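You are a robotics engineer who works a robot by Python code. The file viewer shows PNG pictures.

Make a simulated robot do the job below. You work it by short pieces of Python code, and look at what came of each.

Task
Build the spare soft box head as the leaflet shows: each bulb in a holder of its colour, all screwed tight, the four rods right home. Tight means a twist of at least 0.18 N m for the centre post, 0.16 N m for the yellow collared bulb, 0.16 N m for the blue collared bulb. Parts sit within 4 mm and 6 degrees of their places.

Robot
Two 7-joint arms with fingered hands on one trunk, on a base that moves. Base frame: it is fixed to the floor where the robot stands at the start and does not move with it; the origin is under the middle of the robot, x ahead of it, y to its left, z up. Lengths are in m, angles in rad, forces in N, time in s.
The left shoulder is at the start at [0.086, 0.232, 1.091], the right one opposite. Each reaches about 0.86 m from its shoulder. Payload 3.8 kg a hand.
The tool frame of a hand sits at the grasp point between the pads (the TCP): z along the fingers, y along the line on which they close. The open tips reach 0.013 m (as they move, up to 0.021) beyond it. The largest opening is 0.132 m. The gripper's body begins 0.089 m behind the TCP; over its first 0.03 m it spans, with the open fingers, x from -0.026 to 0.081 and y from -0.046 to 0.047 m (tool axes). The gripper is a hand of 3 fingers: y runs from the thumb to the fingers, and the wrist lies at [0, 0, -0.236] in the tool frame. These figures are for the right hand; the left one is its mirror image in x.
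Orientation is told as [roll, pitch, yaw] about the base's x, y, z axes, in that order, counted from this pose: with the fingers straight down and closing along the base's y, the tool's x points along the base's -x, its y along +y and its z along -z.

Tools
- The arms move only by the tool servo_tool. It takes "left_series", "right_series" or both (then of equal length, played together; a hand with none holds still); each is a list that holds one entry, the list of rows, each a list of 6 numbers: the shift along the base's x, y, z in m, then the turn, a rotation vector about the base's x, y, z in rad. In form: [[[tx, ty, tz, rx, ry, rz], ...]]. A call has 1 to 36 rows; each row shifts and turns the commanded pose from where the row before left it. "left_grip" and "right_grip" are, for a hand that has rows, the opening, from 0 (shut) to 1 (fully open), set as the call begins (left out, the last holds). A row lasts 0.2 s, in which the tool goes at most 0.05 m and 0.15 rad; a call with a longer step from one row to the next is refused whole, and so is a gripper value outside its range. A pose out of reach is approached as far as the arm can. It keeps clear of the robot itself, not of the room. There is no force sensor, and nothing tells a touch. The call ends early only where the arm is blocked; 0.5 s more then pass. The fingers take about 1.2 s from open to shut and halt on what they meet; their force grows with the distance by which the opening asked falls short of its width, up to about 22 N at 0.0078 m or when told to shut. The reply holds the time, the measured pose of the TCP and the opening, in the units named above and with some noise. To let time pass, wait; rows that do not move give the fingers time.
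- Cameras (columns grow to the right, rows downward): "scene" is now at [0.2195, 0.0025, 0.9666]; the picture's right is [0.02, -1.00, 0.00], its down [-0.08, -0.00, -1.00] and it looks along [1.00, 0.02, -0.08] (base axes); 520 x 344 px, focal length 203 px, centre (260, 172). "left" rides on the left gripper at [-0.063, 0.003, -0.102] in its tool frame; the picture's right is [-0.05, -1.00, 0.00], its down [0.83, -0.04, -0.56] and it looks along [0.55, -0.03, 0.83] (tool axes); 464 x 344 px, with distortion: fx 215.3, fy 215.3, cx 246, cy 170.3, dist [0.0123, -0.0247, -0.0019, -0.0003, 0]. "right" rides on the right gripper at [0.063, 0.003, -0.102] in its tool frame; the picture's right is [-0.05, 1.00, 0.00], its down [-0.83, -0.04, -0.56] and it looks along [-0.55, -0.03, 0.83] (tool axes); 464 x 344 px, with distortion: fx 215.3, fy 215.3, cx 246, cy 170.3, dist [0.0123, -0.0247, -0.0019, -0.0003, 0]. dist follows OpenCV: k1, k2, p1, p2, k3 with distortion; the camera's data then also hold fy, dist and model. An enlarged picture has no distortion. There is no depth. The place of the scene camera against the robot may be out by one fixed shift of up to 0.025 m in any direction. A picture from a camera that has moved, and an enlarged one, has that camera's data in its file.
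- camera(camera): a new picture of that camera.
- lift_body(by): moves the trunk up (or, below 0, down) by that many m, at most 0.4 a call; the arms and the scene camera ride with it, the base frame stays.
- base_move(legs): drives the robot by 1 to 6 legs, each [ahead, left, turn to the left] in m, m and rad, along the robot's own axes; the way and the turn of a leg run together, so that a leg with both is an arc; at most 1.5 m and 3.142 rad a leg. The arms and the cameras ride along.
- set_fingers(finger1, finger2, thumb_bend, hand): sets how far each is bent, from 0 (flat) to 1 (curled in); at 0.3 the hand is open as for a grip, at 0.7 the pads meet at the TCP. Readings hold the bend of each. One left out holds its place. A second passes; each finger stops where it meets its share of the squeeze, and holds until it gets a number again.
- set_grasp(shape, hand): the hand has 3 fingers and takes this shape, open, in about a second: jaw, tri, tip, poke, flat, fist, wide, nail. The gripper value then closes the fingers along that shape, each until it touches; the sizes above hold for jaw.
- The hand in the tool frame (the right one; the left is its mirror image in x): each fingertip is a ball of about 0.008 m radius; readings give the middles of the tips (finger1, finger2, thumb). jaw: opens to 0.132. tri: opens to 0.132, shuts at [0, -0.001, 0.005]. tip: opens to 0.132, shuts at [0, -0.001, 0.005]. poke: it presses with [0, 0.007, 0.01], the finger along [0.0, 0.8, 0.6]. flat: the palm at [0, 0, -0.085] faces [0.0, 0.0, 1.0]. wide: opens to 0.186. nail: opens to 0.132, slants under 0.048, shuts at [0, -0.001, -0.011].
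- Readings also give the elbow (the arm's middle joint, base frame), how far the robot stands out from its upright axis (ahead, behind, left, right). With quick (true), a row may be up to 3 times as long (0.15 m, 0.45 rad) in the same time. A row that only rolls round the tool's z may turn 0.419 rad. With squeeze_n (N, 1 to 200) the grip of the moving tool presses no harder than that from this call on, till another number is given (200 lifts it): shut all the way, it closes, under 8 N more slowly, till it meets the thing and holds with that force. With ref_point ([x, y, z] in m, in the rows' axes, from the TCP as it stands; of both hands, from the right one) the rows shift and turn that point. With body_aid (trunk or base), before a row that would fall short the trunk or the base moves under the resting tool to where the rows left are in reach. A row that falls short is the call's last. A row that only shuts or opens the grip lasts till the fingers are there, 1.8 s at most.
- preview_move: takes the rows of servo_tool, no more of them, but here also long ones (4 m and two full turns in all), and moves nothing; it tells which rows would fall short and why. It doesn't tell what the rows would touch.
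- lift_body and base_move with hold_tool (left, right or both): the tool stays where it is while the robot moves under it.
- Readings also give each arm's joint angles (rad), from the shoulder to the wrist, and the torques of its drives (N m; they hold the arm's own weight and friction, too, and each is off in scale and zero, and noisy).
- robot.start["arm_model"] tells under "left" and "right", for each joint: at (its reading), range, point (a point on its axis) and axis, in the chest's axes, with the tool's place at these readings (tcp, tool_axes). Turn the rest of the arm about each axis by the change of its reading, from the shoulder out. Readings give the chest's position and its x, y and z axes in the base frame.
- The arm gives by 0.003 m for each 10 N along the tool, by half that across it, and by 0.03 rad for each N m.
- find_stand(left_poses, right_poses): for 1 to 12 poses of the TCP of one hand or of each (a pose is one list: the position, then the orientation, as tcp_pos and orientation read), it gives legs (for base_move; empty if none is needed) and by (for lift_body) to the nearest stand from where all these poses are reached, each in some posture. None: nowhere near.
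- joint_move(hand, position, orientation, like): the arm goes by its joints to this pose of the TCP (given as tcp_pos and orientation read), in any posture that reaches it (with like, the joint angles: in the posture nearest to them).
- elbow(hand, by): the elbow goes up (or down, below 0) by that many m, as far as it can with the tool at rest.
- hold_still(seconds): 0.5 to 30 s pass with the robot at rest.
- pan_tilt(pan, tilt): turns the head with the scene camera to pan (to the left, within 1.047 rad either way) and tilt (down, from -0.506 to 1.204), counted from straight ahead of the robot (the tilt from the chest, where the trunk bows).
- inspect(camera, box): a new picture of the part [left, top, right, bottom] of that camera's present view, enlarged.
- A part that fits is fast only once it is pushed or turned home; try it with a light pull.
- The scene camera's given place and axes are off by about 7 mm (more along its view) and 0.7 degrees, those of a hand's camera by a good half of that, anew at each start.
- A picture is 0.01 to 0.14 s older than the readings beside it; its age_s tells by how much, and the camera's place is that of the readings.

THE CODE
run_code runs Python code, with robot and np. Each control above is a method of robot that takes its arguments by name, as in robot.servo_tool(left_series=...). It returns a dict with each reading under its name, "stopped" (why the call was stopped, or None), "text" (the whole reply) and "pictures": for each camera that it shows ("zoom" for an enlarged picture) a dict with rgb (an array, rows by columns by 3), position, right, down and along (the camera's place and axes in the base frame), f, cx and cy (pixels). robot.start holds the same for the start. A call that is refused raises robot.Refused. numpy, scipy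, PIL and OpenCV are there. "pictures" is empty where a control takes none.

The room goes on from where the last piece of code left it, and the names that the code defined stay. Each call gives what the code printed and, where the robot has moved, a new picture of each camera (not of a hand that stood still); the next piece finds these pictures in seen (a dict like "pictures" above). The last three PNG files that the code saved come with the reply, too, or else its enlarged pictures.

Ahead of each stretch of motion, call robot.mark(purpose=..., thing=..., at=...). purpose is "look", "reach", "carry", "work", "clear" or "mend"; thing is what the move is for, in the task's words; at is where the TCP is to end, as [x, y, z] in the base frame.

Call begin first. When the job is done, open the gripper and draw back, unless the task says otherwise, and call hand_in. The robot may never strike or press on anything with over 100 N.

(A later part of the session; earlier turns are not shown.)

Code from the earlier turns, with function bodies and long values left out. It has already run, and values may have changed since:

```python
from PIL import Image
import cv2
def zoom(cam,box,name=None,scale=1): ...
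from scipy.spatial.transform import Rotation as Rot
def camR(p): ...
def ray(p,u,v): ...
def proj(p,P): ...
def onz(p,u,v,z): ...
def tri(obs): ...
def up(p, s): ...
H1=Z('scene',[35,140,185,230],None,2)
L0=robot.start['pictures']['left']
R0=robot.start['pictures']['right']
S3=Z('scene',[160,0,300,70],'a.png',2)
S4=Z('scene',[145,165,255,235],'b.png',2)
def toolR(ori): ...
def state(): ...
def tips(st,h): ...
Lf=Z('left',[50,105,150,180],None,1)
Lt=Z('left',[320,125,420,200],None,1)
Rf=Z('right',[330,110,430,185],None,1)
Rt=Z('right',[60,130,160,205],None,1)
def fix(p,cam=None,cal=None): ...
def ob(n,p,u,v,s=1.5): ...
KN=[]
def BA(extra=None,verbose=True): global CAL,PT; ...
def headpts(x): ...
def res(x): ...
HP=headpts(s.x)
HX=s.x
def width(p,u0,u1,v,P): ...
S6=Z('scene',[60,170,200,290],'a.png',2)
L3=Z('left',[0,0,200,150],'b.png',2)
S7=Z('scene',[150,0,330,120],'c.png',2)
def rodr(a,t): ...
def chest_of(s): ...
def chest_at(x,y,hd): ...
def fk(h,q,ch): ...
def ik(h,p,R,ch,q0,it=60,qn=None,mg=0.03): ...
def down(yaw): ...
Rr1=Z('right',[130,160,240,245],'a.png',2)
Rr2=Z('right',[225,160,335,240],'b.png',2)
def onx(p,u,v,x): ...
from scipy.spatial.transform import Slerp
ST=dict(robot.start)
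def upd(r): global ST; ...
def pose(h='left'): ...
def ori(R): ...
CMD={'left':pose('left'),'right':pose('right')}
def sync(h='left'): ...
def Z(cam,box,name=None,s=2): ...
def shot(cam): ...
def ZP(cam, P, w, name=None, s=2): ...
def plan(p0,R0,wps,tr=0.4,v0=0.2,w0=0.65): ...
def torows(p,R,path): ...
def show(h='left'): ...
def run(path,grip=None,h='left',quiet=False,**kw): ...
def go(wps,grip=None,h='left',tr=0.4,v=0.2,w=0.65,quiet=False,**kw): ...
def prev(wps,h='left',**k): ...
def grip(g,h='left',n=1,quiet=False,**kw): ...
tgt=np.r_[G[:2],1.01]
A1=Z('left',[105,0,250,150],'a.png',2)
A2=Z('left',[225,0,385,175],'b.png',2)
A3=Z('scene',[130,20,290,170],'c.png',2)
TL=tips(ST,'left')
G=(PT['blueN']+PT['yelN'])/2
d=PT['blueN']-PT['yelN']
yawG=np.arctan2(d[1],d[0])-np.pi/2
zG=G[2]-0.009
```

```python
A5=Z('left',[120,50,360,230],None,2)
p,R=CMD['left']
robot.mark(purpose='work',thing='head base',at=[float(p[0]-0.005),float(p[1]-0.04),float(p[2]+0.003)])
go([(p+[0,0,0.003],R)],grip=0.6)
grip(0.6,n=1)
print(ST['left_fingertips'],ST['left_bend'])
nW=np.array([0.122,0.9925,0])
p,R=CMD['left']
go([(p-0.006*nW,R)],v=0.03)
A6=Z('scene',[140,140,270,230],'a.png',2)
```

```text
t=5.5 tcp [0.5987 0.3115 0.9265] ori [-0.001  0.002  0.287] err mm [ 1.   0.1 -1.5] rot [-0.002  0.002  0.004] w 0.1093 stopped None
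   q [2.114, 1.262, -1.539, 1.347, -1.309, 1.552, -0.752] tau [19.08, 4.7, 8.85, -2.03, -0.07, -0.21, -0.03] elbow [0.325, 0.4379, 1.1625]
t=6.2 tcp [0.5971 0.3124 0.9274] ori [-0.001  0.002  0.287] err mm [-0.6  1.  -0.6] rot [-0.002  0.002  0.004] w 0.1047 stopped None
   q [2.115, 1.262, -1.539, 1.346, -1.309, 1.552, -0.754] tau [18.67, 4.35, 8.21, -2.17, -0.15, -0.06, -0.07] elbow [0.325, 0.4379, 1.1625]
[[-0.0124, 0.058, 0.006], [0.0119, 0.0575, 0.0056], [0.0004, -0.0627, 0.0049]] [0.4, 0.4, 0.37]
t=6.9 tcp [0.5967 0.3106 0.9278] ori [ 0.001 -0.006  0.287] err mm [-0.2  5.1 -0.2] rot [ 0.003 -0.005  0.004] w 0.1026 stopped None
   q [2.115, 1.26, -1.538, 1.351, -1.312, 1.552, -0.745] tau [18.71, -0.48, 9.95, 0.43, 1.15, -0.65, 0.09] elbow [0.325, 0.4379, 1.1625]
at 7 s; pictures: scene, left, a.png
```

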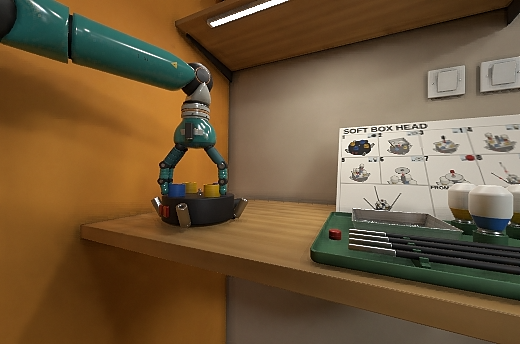

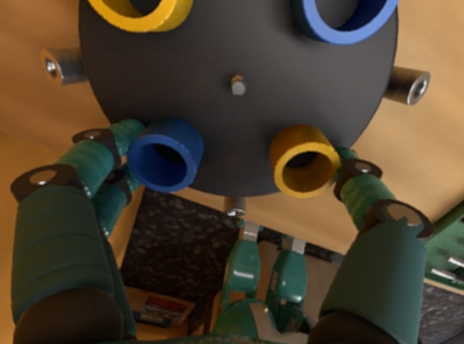

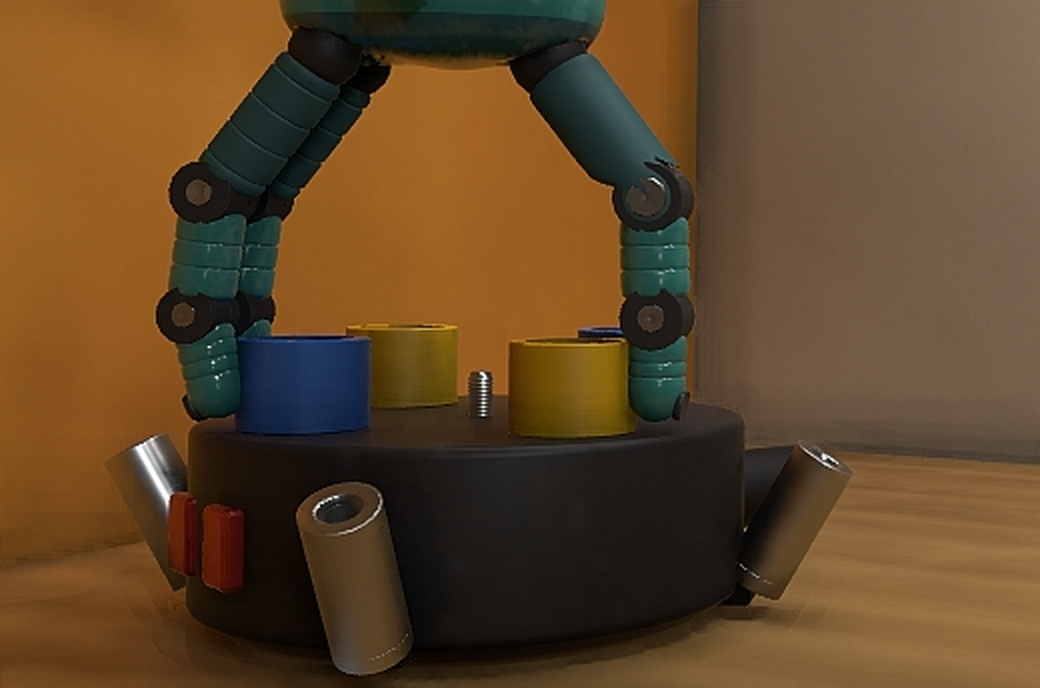

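```python
def jac(s=None,h='left'):
    s=s or ST;pp,RR,P,A=fk(h,s[h+'_joint angles'],chest_of(s));return np.vstack([np.cross(A,pp-P).T,A.T])
def wrench(tau0,s=None,h='left'):
    s=s or ST;J=jac(s,h);d=np.array(s[h+'_joint torques'])-tau0;W=1/np.array([.6,.6,.4,.4,.08,.08,.04])
    A=np.vstack([J.T*W[:,None],np.hstack([np.zeros((3,3)),np.diag([3,3,1.])])])
    return np.linalg.lstsq(A,np.r_[d*W,0,0,0],rcond=None)[0].round(2)
tau0=np.array([18.67,4.35,8.21,-2.17,-0.1,-0.13,-0.05])
print(wrench(tau0))
p,R=CMD['left']
go([(p-0.006*nW,R)],v=0.03)
print(wrench(tau0),ST['left_fingertips'])
A7=Z('scene',[140,140,270,230],'a.png',2)
```

```text
[-1.1  -8.8  -1.07  0.69 -0.06  0.13]
t=7.8 tcp [0.5976 0.3053 0.9269] ori [ 0.002 -0.001  0.298] err mm [ 1.4  5.8 -1.1] rot [ 0.002 -0.     0.015] w 0.1025 stopped None
   q [2.115, 1.251, -1.536, 1.354, -1.312, 1.553, -0.721] tau [20.15, -1.81, 10.65, 1.06, 1.25, -1.65, -0.31] elbow [0.3281, 0.4344, 1.159]
[  1.66 -11.23  -1.3    0.66  -0.18  -0.27] [[-0.0124, 0.0591, 0.005], [0.0118, 0.059, 0.0053], [0.0, -0.0615, 0.0049]]
at 8 s; pictures: scene, left, a.png
```

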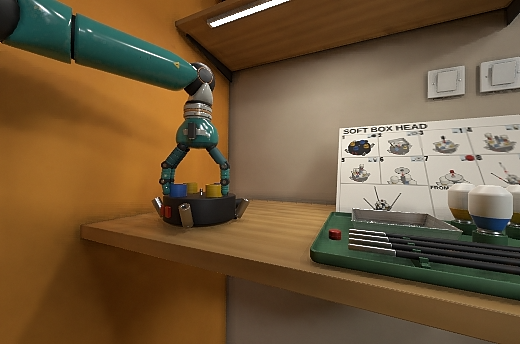

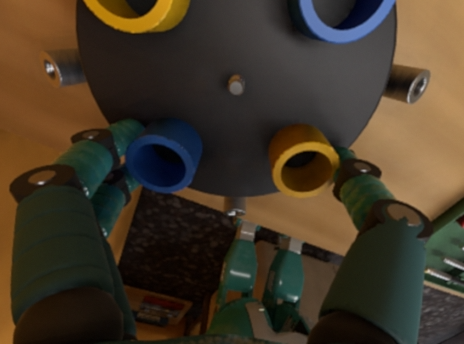

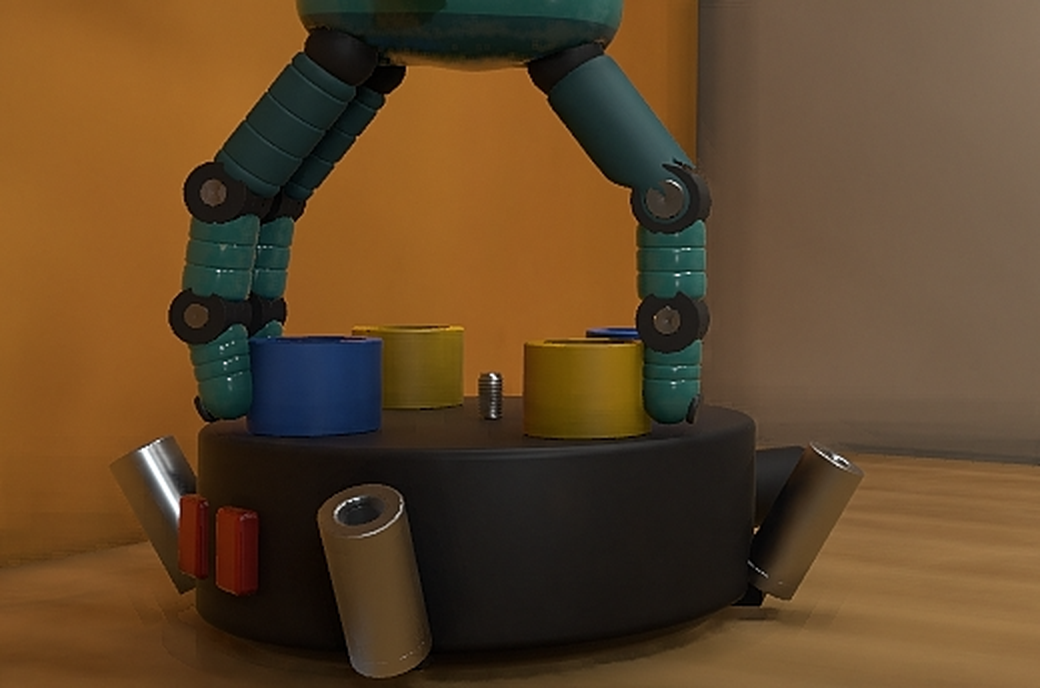

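```python
C0=PT['stud'].copy();C1=C0-0.040*nW;dy=np.radians(21.5)
Rz=lambda a:Rot.from_euler('z',a).as_matrix()
G1=C1+Rz(dy)@(G-C0);p,R=CMD['left'];G1[2]=p[2]
u=G1-p;G1c=G1+0.003*u/np.linalg.norm(u)
print(C1,G1)
robot.mark(purpose='carry',thing='head base',at=[float(x) for x in G1])
go([(G1c,down(yawG+dy+0.01))],v=0.05,w=0.35)
print(wrench(tau0),ST['left_fingertips'])
A8=Z('scene',[150,140,280,230],'a.png',2)
A9=Z('left',[30,0,450,230],'b.png',2)
l=fix(shot('left'));print(onz(l,236,85,0.922))
```

```text
[0.6295 0.2821 0.9219] [0.5991 0.259  0.928 ]
t=9.6 tcp [0.6    0.2618 0.9261] ori [0.005 0.002 0.671] err mm [ 0.6  5.8 -1.9] rot [0.003 0.005 0.003] w 0.1029 stopped None
   q [2.166, 1.169, -1.583, 1.356, -1.281, 1.534, -0.267] tau [21.87, -0.58, 10.82, -1.08, 0.8, -1.85, -0.08] elbow [0.3415, 0.4137, 1.1661]
[ 3.86 -9.29  1.47  0.43  0.05 -0.04] [[-0.0124, 0.0591, 0.005], [0.0118, 0.059, 0.0053], [0.0, -0.0615, 0.0049]]
[0.6304 0.2867 0.922 ]
at 10 s; pictures: scene, left, a.png, b.png
```

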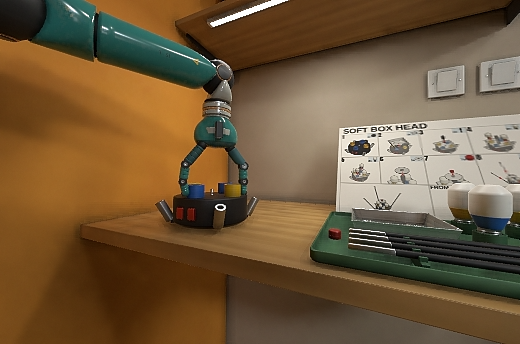

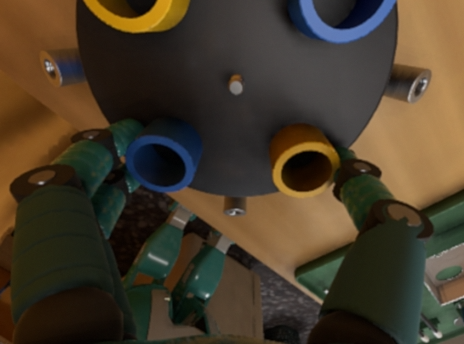

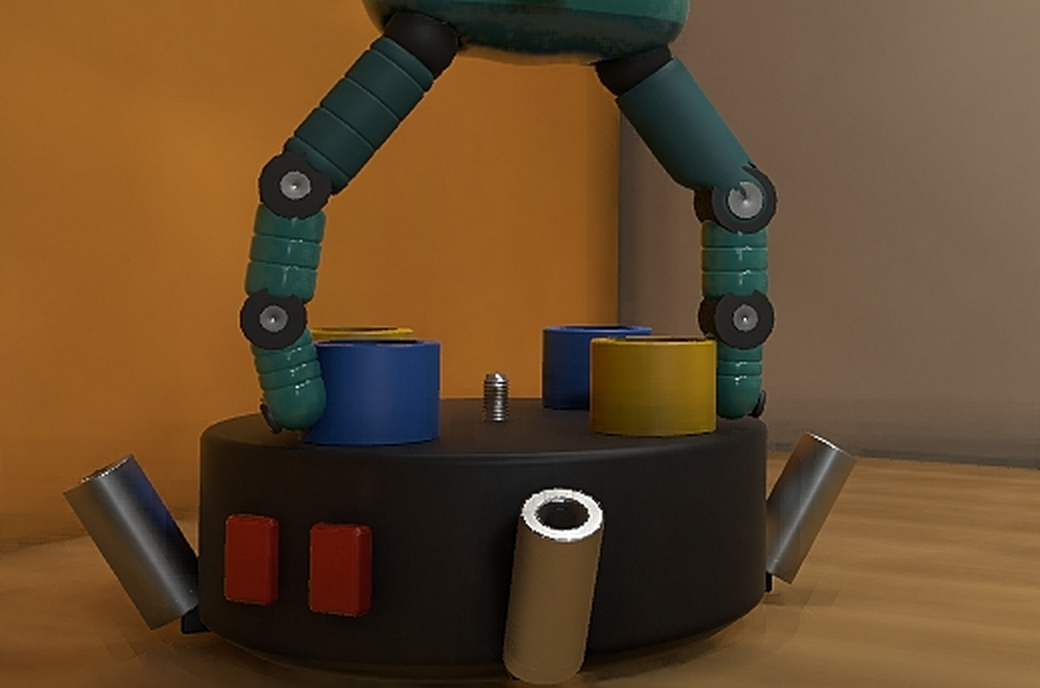

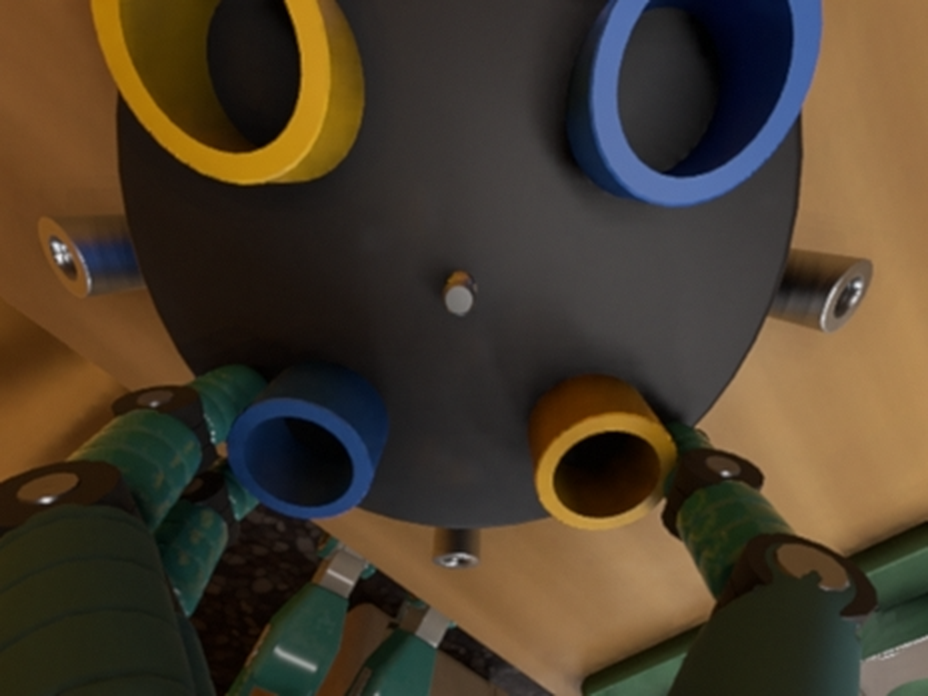

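```python
robot.mark(purpose='clear',thing='head base',at=[0.55,0.27,1.0])
upd(robot.set_grasp(shape='wide',hand='left'));show();print(ST['left_fingertips'],ST['left_bend'])
B1=Z('scene',[150,140,280,230],'a.png',2)
B2=Z('left',[30,0,450,230],'b.png',2)
standB=np.array([0.08,-0.16,-0.45])
RC=np.mean([PT[k] for k in('rNL','rNR','rFL','rFR')],0);print(RC)
rel=Rz(0.45)@(RC-np.r_[standB[:2],0]);print(rel)
a2=fix(Rr2)
for n,u,v,z in [('rack end',382,110,0.868),('tray far rim',400,560,0.868),('tray far rim2',620,572,0.868),('leaflet',400,580,0.853)]:
    print(n,Rz(np.radians(7))@(onz(a2,u,v,z)-RC))
```

```text
t=10.5 tcp [0.6    0.2565 0.9269] ori [0.    0.003 0.667] err mm [ 0.6  0.5 -1.1] rot [-0.002  0.002 -0.001] w 0.1841 stopped None
   q [2.168, 1.166, -1.581, 1.356, -1.279, 1.532, -0.269] tau [19.29, 4.93, 8.45, -1.79, -0.03, -0.14, -0.1] elbow [0.3426, 0.4125, 1.1667]
[[-0.0112, 0.0987, -0.01], [0.0115, 0.0992, -0.01], [-0.0003, -0.0996, -0.0134]] [0.06, 0.05, 0.0]
[ 0.6665 -0.0935  0.8788]
[0.4992 0.315  0.8788]
rack end [-0.0956  0.0038 -0.0108]
tray far rim [ 0.0826  0.0318 -0.0108]
tray far rim2 [ 0.0829  0.1053 -0.0108]
leaflet [ 0.1089  0.0366 -0.0258]
at 11 s; pictures: scene, left, a.png, b.png
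```

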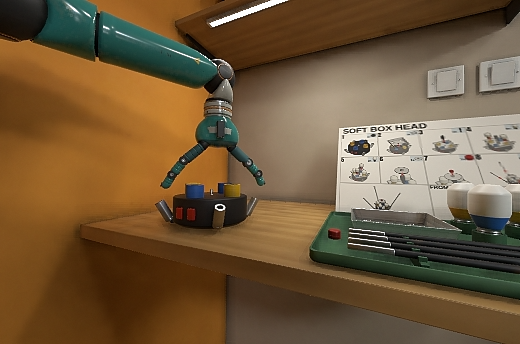

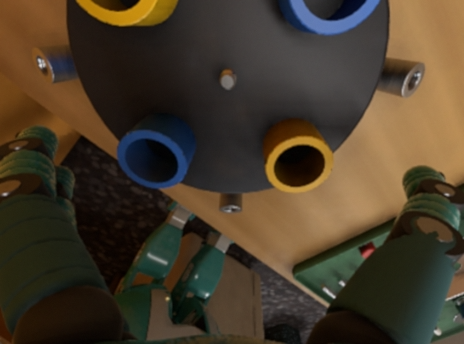

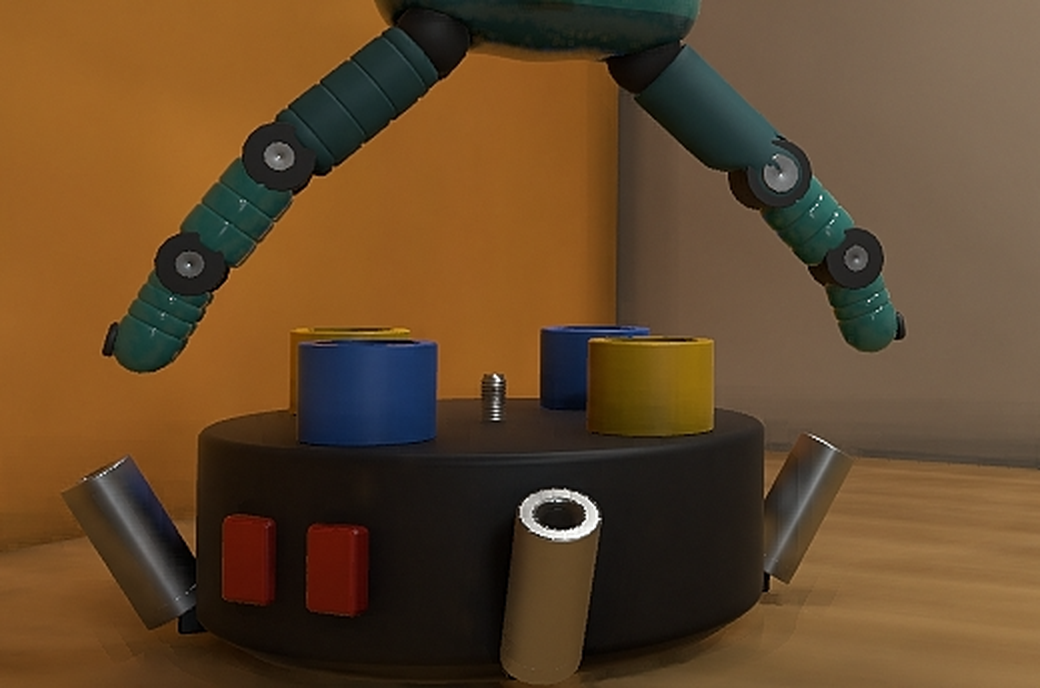

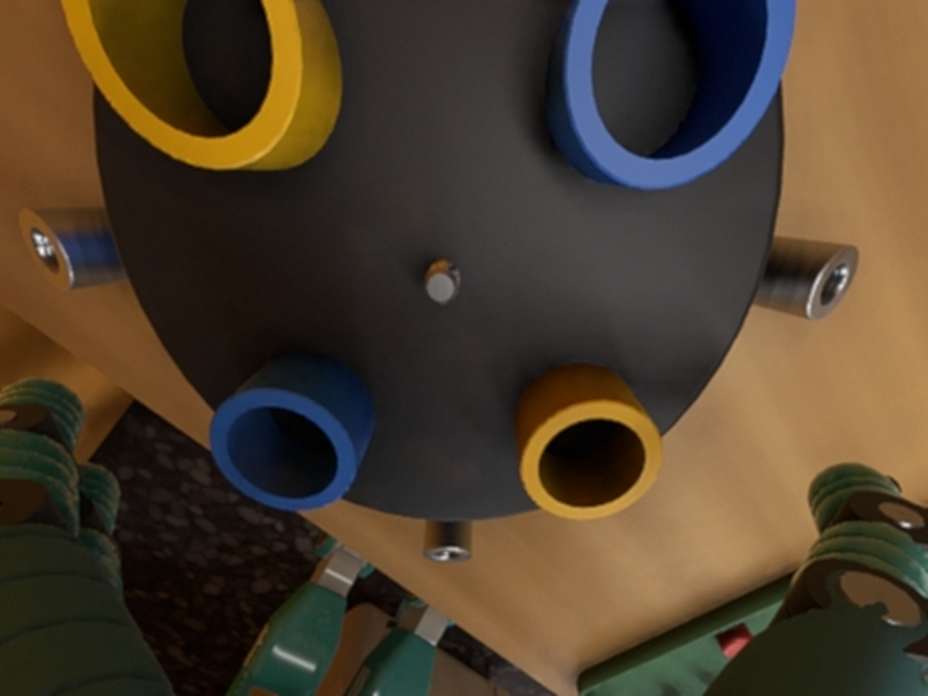

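```python
p,R=CMD['left']
robot.mark(purpose='reach',thing='reflector',at=[0.6665,-0.0935,0.882])
go([(p+[0,0,0.035],R),((0.535,0.26,1.0),down(np.radians(109)))])
B3=Z('left',[0,0,464,344],None,2)
upd(robot.base_move(legs=[[0.1146,-0.1393,-0.45]]));print(ST['text'])
sync('left');sync('right')
upd(robot.pan_tilt(pan=0.886,tilt=0.0));print(ST['head pan, tilt'])
Image.fromarray(B3['rgb']).save('a.png')
```

```text
t=13.5 tcp [0.5354 0.2611 0.9999] ori [0.001 0.    1.907] err mm [ 0.4  1.1 -0.1] rot [-0.     0.001  0.005] w 0.1842 stopped None
   q [2.391, 1.333, -1.658, 1.604, -1.171, 1.611, 1.08] tau [15.85, 1.14, 8.2, -3.18, 0.03, 0.07, -0.15] elbow [0.297, 0.442, 1.214]
time_s: 15.9
left_tcp_pos: [0.6778, -0.1555, 1.0006]
left_orientation: [0.001, 0.001, 1.459]
left_gripper_width: 0.1842
left_shape: wide
left_bend: [0.02, 0.05, 0.0]
left_fingertips: [[-0.0125, 0.1023, -0.0136], [0.0129, 0.1, -0.0106], [-0.0001, -0.1026, -0.0152]]
left_joint angles: [2.391, 1.333, -1.658, 1.604, -1.171, 1.613, 1.079]
left_joint torques: [16.93, 1.4, 8.34, -2.67, -0.03, -0.06, -0.06]
left_elbow: [0.5454, 0.1133, 1.2141]
right_tcp_pos: [0.3478, -0.4203, 1.1854]
right_orientation: [0.002, 0.001, -0.449]
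right_gripper_width: 0.1318
right_shape: jaw
right_bend: [0.3, 0.3, 0.3]
right_fingertips: [[0.0121, 0.0742, 0.005], [-0.0115, 0.0741, 0.0048], [-0.0001, -0.075, 0.0045]]
right_joint angles: [2.583, 1.124, -1.082, 1.772, 2.327, -2.016, -0.086]
right_joint torques: [10.84, 1.44, 5.1, -2.75, -0.02, 0.1, -0.01]
right_elbow: [0.1931, -0.6333, 1.2735]
trunk travel left (down, up): [-0.373, 0.109]
robot x, y, heading: [0.0828, -0.1567, -0.446]
stands out: [0.646, 0.28, 0.518, 0.449]
chest position: [0.1199, -0.1775, 1.0722]
chest axes: [[0.8036, -0.3853, -0.4536], [0.4322, 0.9018, -0.0002], [0.4091, -0.1959, 0.8912]]
head pan, tilt: [0.3, -0.002]
[0.801, -0.002]
at 17 s; pictures: scene, right, left, a.png
```

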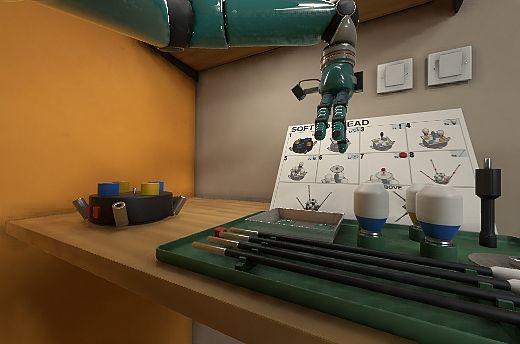

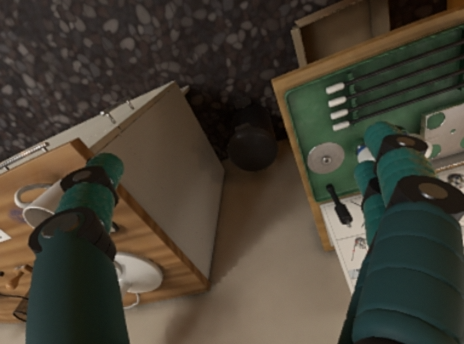

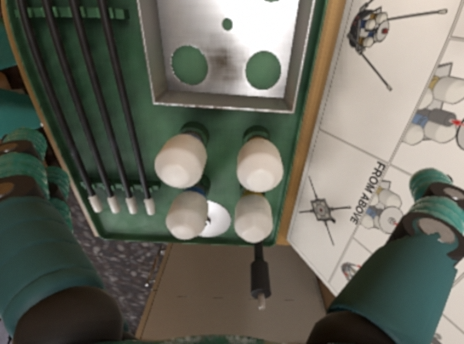

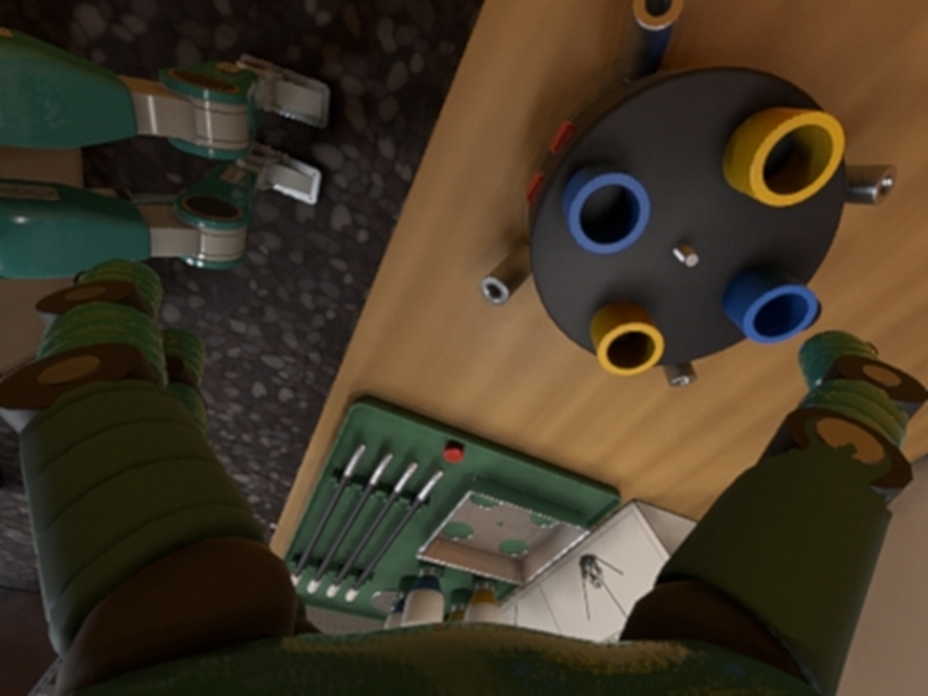

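```python
def mark_pts(p,pts,name,col=(255,0,255)):
    im=p['rgb'].copy();q=fix(p)
    for n,P in pts.items():
        u,v=proj(q,P)[0]
        if 0<=u<im.shape[1] and 0<=v<im.shape[0] and (P-q['position'])@q['along']>0:
            cv2.drawMarker(im,(int(round(u)),int(round(v))),col,cv2.MARKER_CROSS,9,1);cv2.putText(im,'%s %d,%d'%(n,round(u),round(v)),(int(u)+6,int(v)-6),0,0.4,col,1)
    Image.fromarray(im).save(name)
tray={k:PT[k] for k in('rNL','rNR','rFL','rFR','posttip','r1t','r4t','r1j','r4j','cap')}
D1=Z('left',[130,0,330,150]);mark_pts(D1,tray,'a.png')
D2=Z('left',[100,115,360,315]);mark_pts(D2,tray,'b.png')
D3=Z('scene',[185,170,365,290]);mark_pts(D3,tray,'c.png')
```

```text
at 17 s; pictures: a.png, b.png, c.png
```

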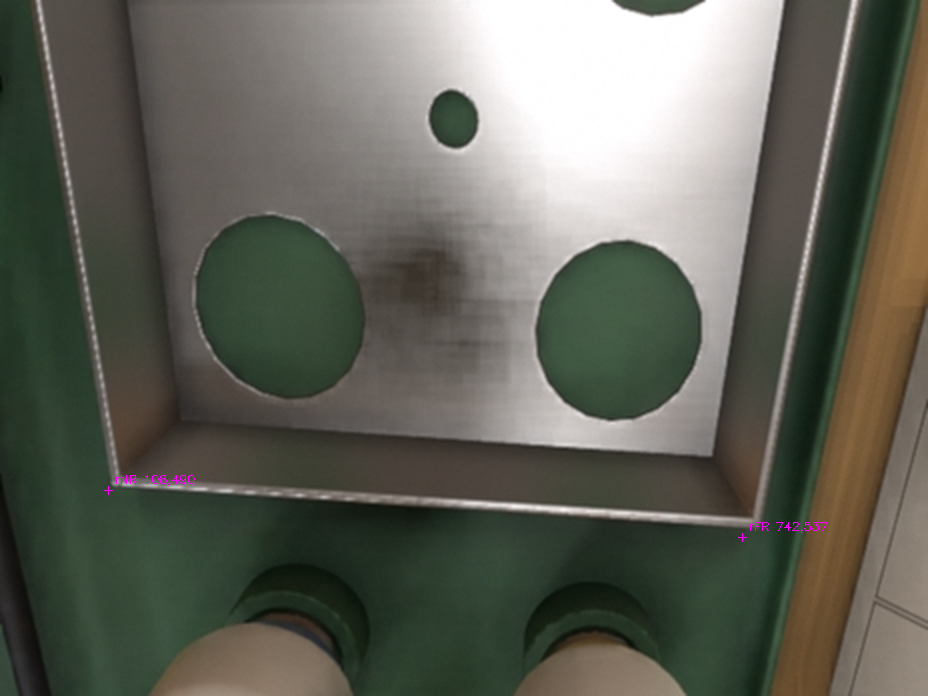

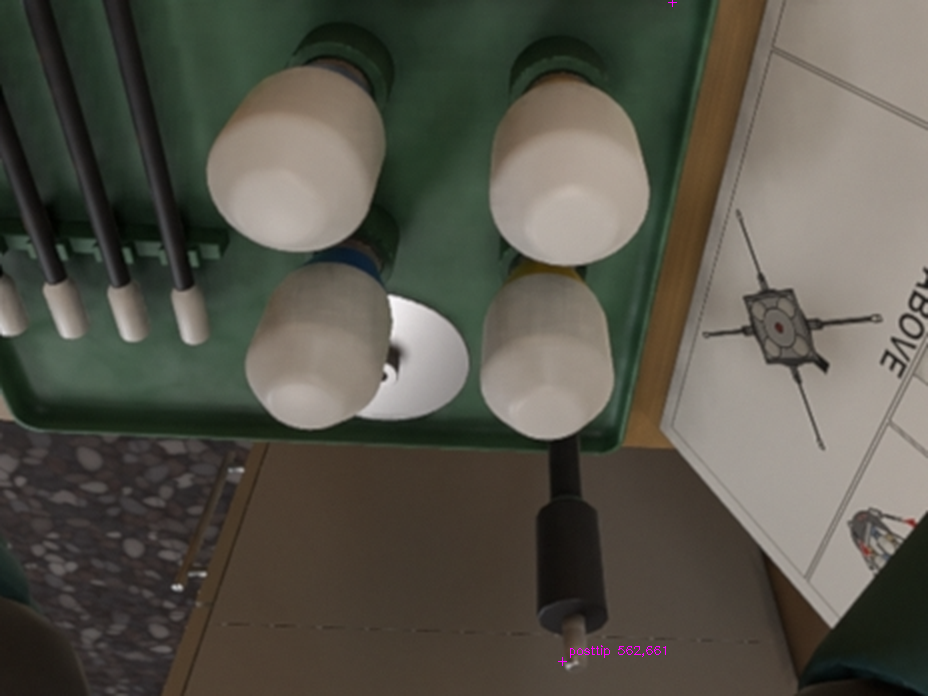

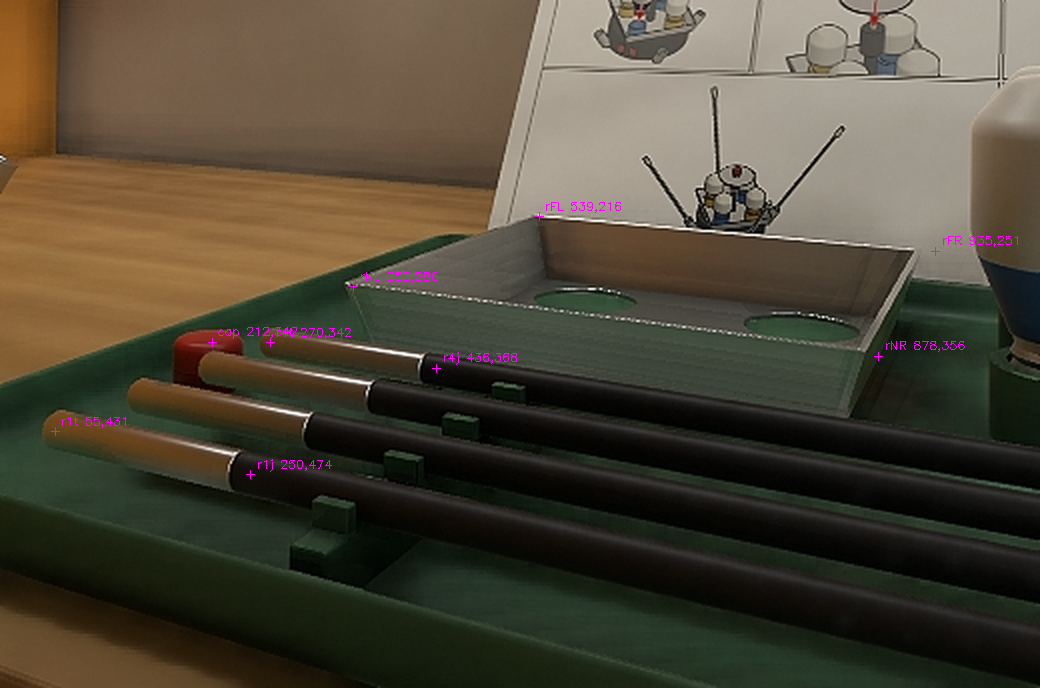

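```python
D4=Z('scene',[345,150,520,275]);mark_pts(D4,tray,'a.png')
D5=Z('scene',[65,165,195,240],'b.png')
D6=Z('right',[295,75,405,235]);mark_pts(D6,tray,'c.png')
```

```text
at 17 s; pictures: a.png, b.png, c.png
```

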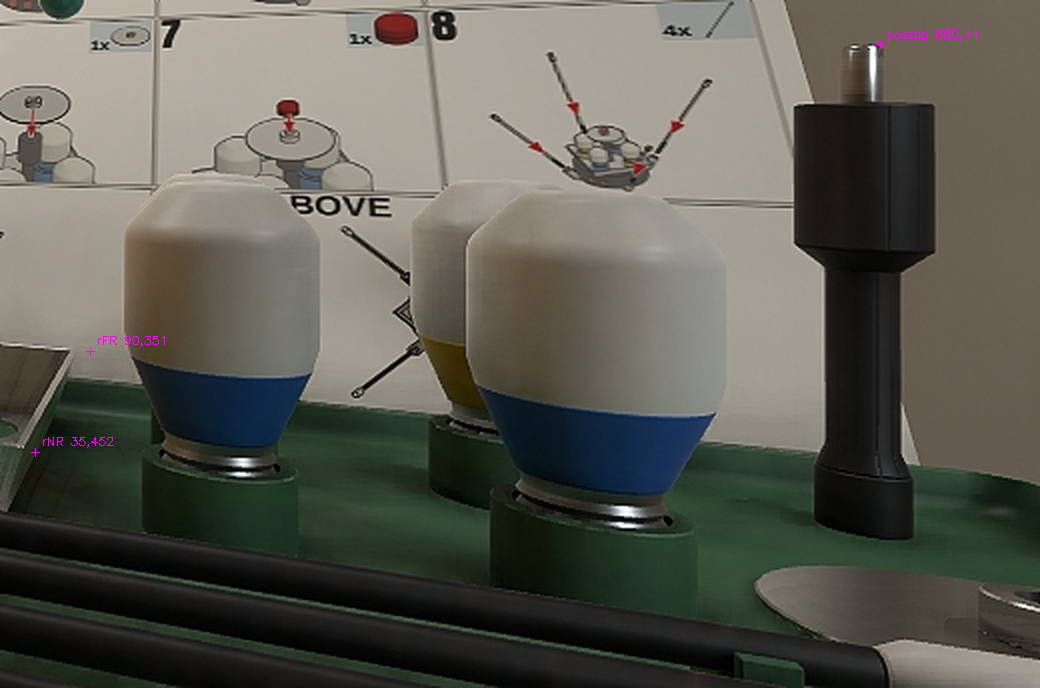

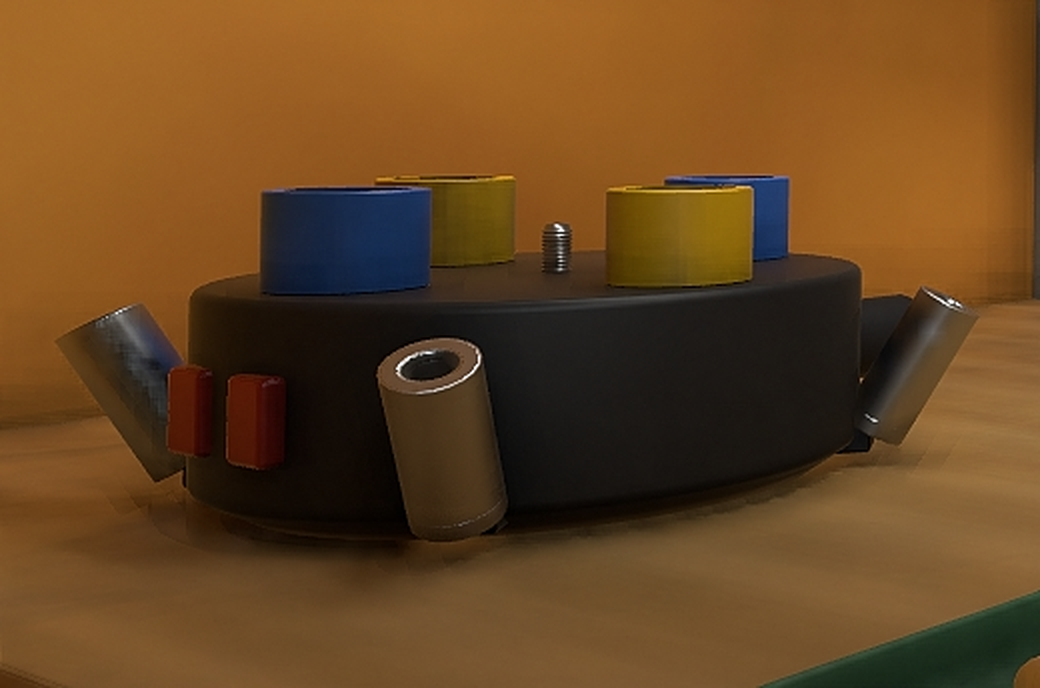

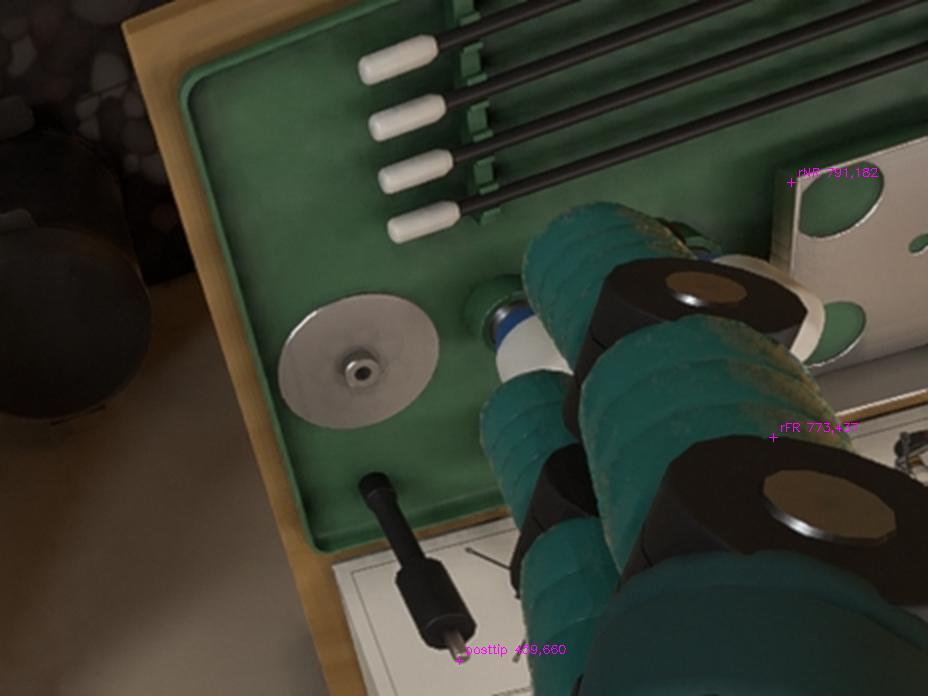

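```python
def chest_of(s):
    R=np.array(s['chest axes']).T;U,_,Vt=np.linalg.svd(R);return np.array(s['chest position']),U@Vt
for h in('left','right'):
  for s,c in [(robot.start,robot.start['pictures'][h]),(ST,shot(h))]:
    p,R,_,_=fk(h,s[h+'_joint angles'],chest_of(s))
    print(h,'fk mount',(c['position']-p)@R,Rot.from_matrix(R.T@camR(c)).as_rotvec(),'| read mount',(c['position']-s[h+'_tcp_pos'])@toolR(s[h+'_orientation']),Rot.from_matrix(toolR(s[h+'_orientation']).T@camR(c)).as_rotvec())
print([shot('left')['position'] for i in range(3)])
print(robot.camera(camera='left').keys())
for c,p,o in [(A1,[0.5965,0.3129,1.0088],[-0.002,0.002,0.287]),(A5,[0.5972,0.3111,0.9239],[-0.001,0.002,0.287]),(B2,[0.6,0.2565,0.9269],[0,0.003,0.667]),(B3,[0.5354,0.2611,0.9999],[0.001,0,1.907])]:
    print((c['position']-p)@toolR(o),Rot.from_matrix(toolR(o).T@camR(c)).as_rotvec())
```

```text
left fk mount [-0.0633  0.0031 -0.1017] [-0.4507  0.4779 -1.5703] | read mount [-0.0652  0.0037 -0.1015] [-0.4507  0.4767 -1.5708]
left fk mount [-0.0641  0.002  -0.102 ] [-0.4521  0.4765 -1.5695] | read mount [-0.0631  0.002  -0.1019] [-0.4536  0.4737 -1.5681]
right fk mount [ 0.0639  0.0032 -0.1027] [-0.4536 -0.476   1.5711] | read mount [ 0.063   0.0025 -0.1011] [-0.4538 -0.4759  1.5706]
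right fk mount [ 0.0633  0.0046 -0.1018] [-0.4521 -0.4757  1.5716] | read mount [ 0.0639  0.0033 -0.101 ] [-0.4523 -0.4771  1.5705]
[array([ 0.6832, -0.0929,  1.1024]), array([ 0.6832, -0.0929,  1.1024]), array([ 0.6832, -0.0929,  1.1024])]
dict_keys(['stopped', 'text', 'taken', 'pictures'])
[-0.0642  0.0034 -0.1021] [-0.4506  0.474  -1.5713]
[-0.0644  0.0042 -0.1011] [-0.4517  0.4736 -1.5686]
[-0.0647  0.0024 -0.1027] [-0.4544  0.4756 -1.5691]
[-0.0615  0.0012 -0.1006] [-0.4543  0.4753 -1.5694]
at 17 s; pictures: none, as the robot has not moved
```

```python
MT={'left':(np.array([-0.0635,0.0028,-0.1018]),Rot.from_rotvec([-0.452,0.4755,-1.5697]).as_matrix()),'right':(np.array([0.0635,0.0030,-0.1018]),Rot.from_rotvec([-0.453,-0.4762,1.571]).as_matrix())}
def tcpc(pic,h='left'):
    R=camR(pic)@MT[h][1].T;return np.array(pic['position'])-R@MT[h][0],R
JAW=np.array([[-0.0122,0.0745,0.005],[0.012,0.0745,0.005],[0,-0.0752,0.004]])
def tipsc(pic,ft,h='left'):
    p,R=tcpc(pic,h);return p+np.array(ft)@R.T
TL=tipsc(L0,JAW);TR=tipsc(R0,JAW*[-1,1,1],'right');TA=tipsc(A1,JAW)
KN=[(p,u,v,P,0.001) for p,u,v,P in [(Lf,256,126,TL[0]),(Lf,311,286,TL[1]),(Lt,203,178,TL[2]),(Rf,228,122,TR[0]),(Rf,171,288,TR[1]),(Rt,232,174,TR[2]),(S3,196,389,TL[0]),(S3,115,322,TL[1]),(S3,869,212,TL[2]),(A3,305,611,TA[0]),(A3,278,607,TA[1]),(A3,598,610,TA[2])]]
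for n,p,u,v in [('rNR',D1,117,485),('rFR',D1,757,522),('rNR',D3,864,350),('rFR',D3,917,248),('rNL',D3,346,283),('rFL',D3,538,216),('rFR',D4,72,348),('rNR',Rr2,100,184),('rNL',Rr2,629,215),('rFR',Rr2,79,552),('rFL',Rr2,535,572),('rNR',D6,797,176),
  ('posttip',D2,574,661),('posttip',D4,862,45),('posttip',D6,460,654),('r1j',D3,240,472),('r4j',D3,427,367),('cap',D3,208,338),('cap',Rr2,733,97),('r4t',Rr2,663,91),('r4j',Rr2,482,81),
  ('rC',D1,454,118),('rC',Rr2,329,341),('hNR',D1,280,307),('hNR',Rr2,214,236),('hFR',D1,619,331),('hFR',Rr2,195,423),('hFL',Rr2,434,436),('hFL',D3,586,297),('hFR',D3,801,325),
  ('hub',D6,363,373),('hub',Rr1,240,213),
  ('stud2',B1,493,374),('stud2',B2,441,287),('stud2',B3,690,259),('stud2',D5,556,223),
  ('sN2',B1,559,514),('sN2',B2,447,553),('sN2',B3,495,289),('sN2',D5,430,365),
  ('sL2',B1,97,474),('sL2',B2,44,248),('sL2',D5,99,323),('sR2',B1,829,444),('sR2',B2,835,283),('sR2',B3,680,380),('sR2',D5,949,302),
  ('bN2',B1,368,343),('bN2',B2,284,448),('bN2',B3,608,213),('bN2',D5,346,191),('yN2',B1,651,340),('yN2',B2,591,458),('yN2',B3,630,349),('yN2',D5,680,189),
  ('bF2',B1,595,328),('bF2',B3,781,314),('bF2',D5,727,178),('yF2',B1,350,330),('yF2',B3,803,159),('yF2',D5,445,179)]:
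    ob(n,p,u,v,1.5)
BA()
```

```text
rms 0.7852804087526163 max 2.5327738780730917
scene [-0.0008  0.0054  0.0013  0.0083 -0.0019 -0.01    0.0009  0.0025 -0.0104]
left [ 0.0048  0.0021 -0.0033  0.0024  0.0002 -0.0019]
right [ 0.0047 -0.0015  0.003  -0.0022 -0.007  -0.0009]
posttip [ 0.6882 -0.3668  0.9847] [2.2 1.9 1.6 1.4 3. ]
rNL [ 0.6065 -0.0076  0.8794] [1.  3.6 1.5 0.5 2.1]
rNR [ 0.5871 -0.1539  0.8802] [0.9 1.3 2.6 0.4 1.3 4. ]
rFL [ 0.7529 -0.0261  0.8789] [2.6 2.2 5.2 2.8 1.4]
rFR [ 0.733  -0.1719  0.8805] [2.7 3.1 0.7 2.4 2.9 3. ]
r1t [0.4935 0.0105 0.8702] [1.3 0.2 0.4 1.8]
r4t [0.5711 0.0009 0.8706] [0.9 0.9 2.  2.1 1.2]
r1j [ 0.4876 -0.0398  0.8701] [2.7 2.  2.5 3.2 1.4]
r4j [ 0.5652 -0.0493  0.8706] [0.9 1.1 3.7 3.1 1.4 3.4]
cap [0.5766 0.0219 0.8672] [4.3 1.7 5.4 0.3 1.  1.9]
sN [0.5321 0.2925 0.8981] [1.2 0.4 1.9 1.2]
sL [0.6054 0.4267 0.898 ] [1.  0.7 0.6]
blueN [0.5881 0.3499 0.9353] [2.9 2.6]
stud [0.6357 0.3227 0.9236] [0.2 0.2 2.  1.8]
yelN [0.6104 0.275  0.9352] [1.2 1.2]
sR [0.6666 0.2194 0.8979] [0.5 1.5 1. ]
rC [ 0.6696 -0.0901  0.8565] [0.2 0.3]
hNR [ 0.626  -0.1235  0.8566] [1.3 1.8]
hFR [ 0.7031 -0.1334  0.8561] [1.5 1.4 1.2]
hFL [ 0.7116 -0.0569  0.8571] [0.5 0.5]
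hub [ 0.6023 -0.3505  0.8681] [0.2 0.1]
stud2 [0.6299 0.2869 0.9237] [1.1 1.8 2.9 0.9]
sN2 [0.5467 0.2195 0.8982] [0.7 1.9 0.6 0.9]
sL2 [0.5627 0.372  0.8982] [2.6 3.7 1.5]
sR2 [0.6982 0.2027 0.8982] [2.  1.2 4.  1.3]
bN2 [0.5757 0.2934 0.9352] [1.1 3.1 3.5 0.3]
yN2 [0.625  0.2328 0.9353] [1.  2.6 2.7 0.2]
bF2 [0.6847 0.281  0.9355] [1.1 0.4 0.8]
yF2 [0.6367 0.3425 0.9355] [1.1 3.5 1.4]
at 17 s; pictures: none, as the robot has not moved
```

```python
RC=np.mean([PT[k] for k in('rNL','rNR','rFL','rFR')],0);yR=np.radians(82.6);print(RC)
robot.mark(purpose='reach',thing='reflector',at=[float(RC[0]),float(RC[1]),0.881])
go([((RC[0],RC[1]+0.0,0.965),down(yR)),((RC[0],RC[1],0.905),None,0.15)],grip=0.89)
print(ST['left_fingertips'],tcpc(shot('left'))[0])
E1=Z('left',[0,0,464,344]);mark_pts(E1,{k:PT[k] for k in('rNL','rNR','rFL','rFR','rC','hNR','hFR','hFL')},'a.png')
E2=Z('scene',[225,150,385,260],'b.png')
```

```text
[ 0.6699 -0.0899  0.8797]
t=18.9 tcp [ 0.669  -0.092   0.9043] ori [0.    0.001 1.441] err mm [-0.9 -2.1 -0.7] rot [-0.001  0.    -0.001] w 0.1634 stopped None
   q [2.21, 1.524, -1.698, 1.836, -1.297, 1.421, 1.049] tau [14.12, 1.75, 8.56, -1.79, -0.04, -0.04, -0.07] elbow [0.5296, 0.1682, 1.1746]
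[[-0.0117, 0.0908, -0.0061], [0.0123, 0.0901, -0.0049], [-0.001, -0.0923, -0.0058]] [ 0.6709 -0.0928  0.9048]
at 19 s; pictures: scene, left, a.png, b.png
```

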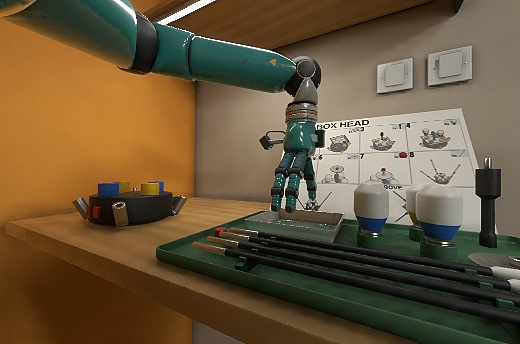

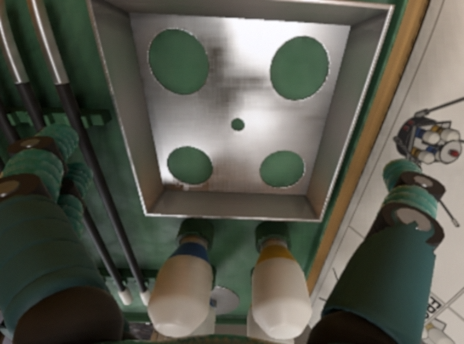

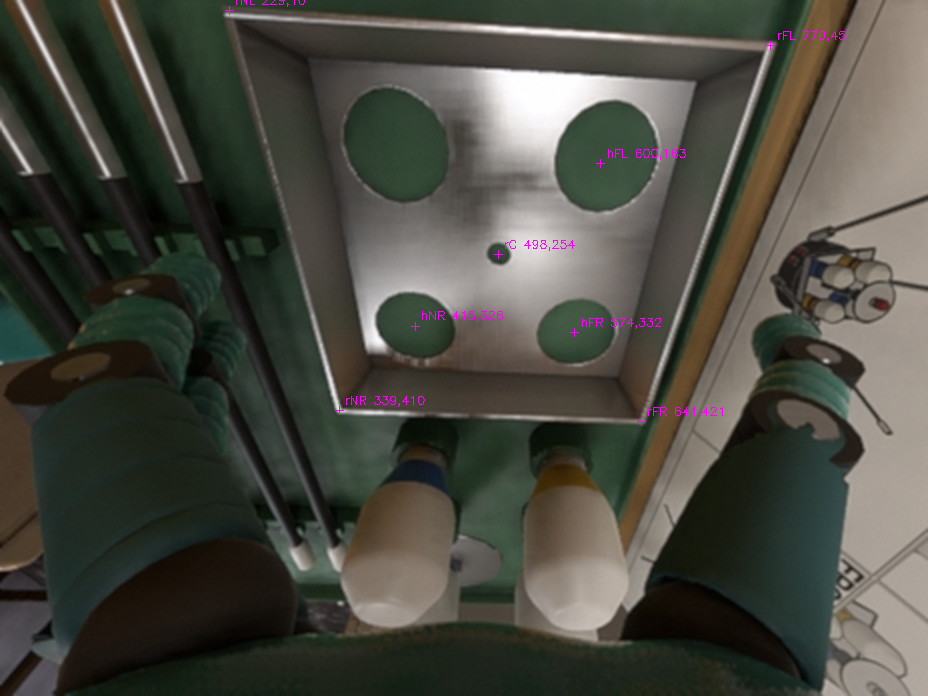

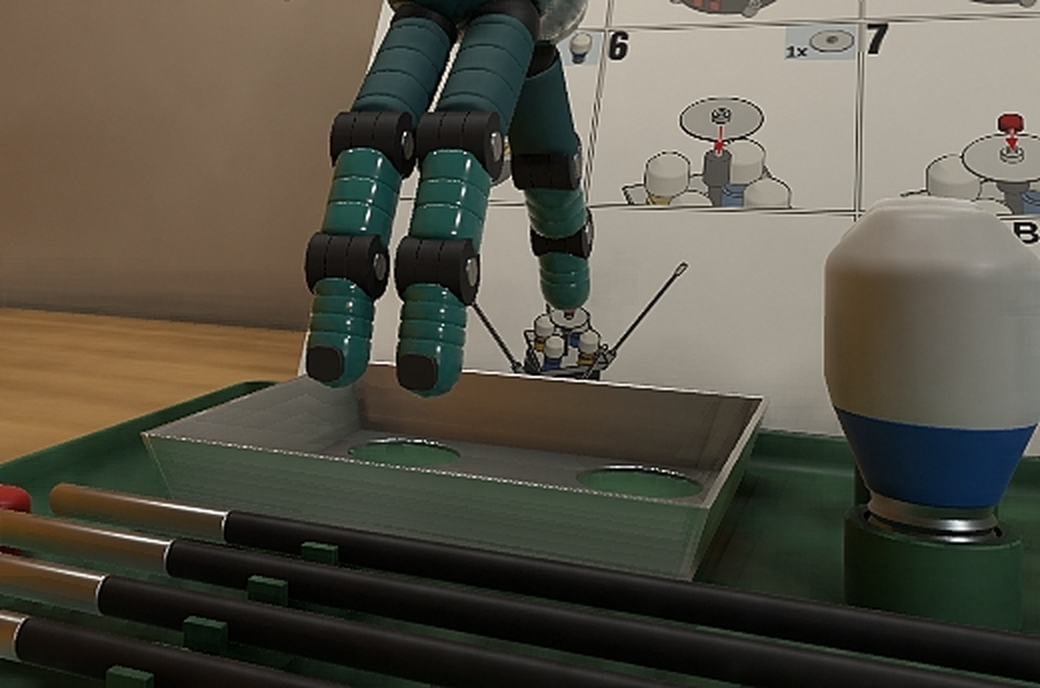

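```python
def meas(h='left'):return tcpc(shot(h),h)
def err(h='left'):
    p,R=meas(h);return p-CMD[h][0],Rot.from_matrix(R@CMD[h][1].T).as_rotvec()
e,_=err();print(e)
go([(np.array([RC[0],RC[1],0.8765])-0.7*e*[1,1,0],down(yR))],grip=0.865,v=0.06)
print(ST['left_fingertips'],meas()[0])
grip(0.6,n=1,squeeze_n=10)
print(ST['left_fingertips'],meas()[0])
E3=Z('scene',[235,175,355,255],'a.png')
```

```text
[ 0.001  -0.0029 -0.0002]
t=20.2 tcp [ 0.67   -0.0871  0.8749] ori [0.    0.001 1.441] err mm [ 0.8  0.8 -1.6] rot [-0.001  0.    -0.001] w 0.16 stopped None
   q [2.168, 1.522, -1.738, 1.854, -1.332, 1.344, 1.051] tau [13.82, 1.95, 8.53, -1.74, -0.09, -0.1, -0.06] elbow [0.5317, 0.1696, 1.1711]
[[-0.0121, 0.0889, -0.0038], [0.0128, 0.0891, -0.0038], [-0.0003, -0.0887, -0.0043]] [ 0.6705 -0.088   0.8747]
t=21.4 tcp [ 0.6697 -0.0872  0.8754] ori [0.002 0.001 1.441] err mm [ 0.5  0.7 -1.1] rot [-0.001  0.002 -0.001] w 0.1455 stopped None
   q [2.168, 1.52, -1.738, 1.852, -1.328, 1.347, 1.049] tau [14.52, 2.74, 8.37, -1.77, -0.28, -0.21, -0.04] elbow [0.5317, 0.1696, 1.1711]
[[-0.0117, 0.0793, 0.0015], [0.0119, 0.0798, 0.0027], [-0.0004, -0.0817, -0.0001]] [ 0.6693 -0.0896  0.8753]
at 21 s; pictures: scene, left, a.png
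```

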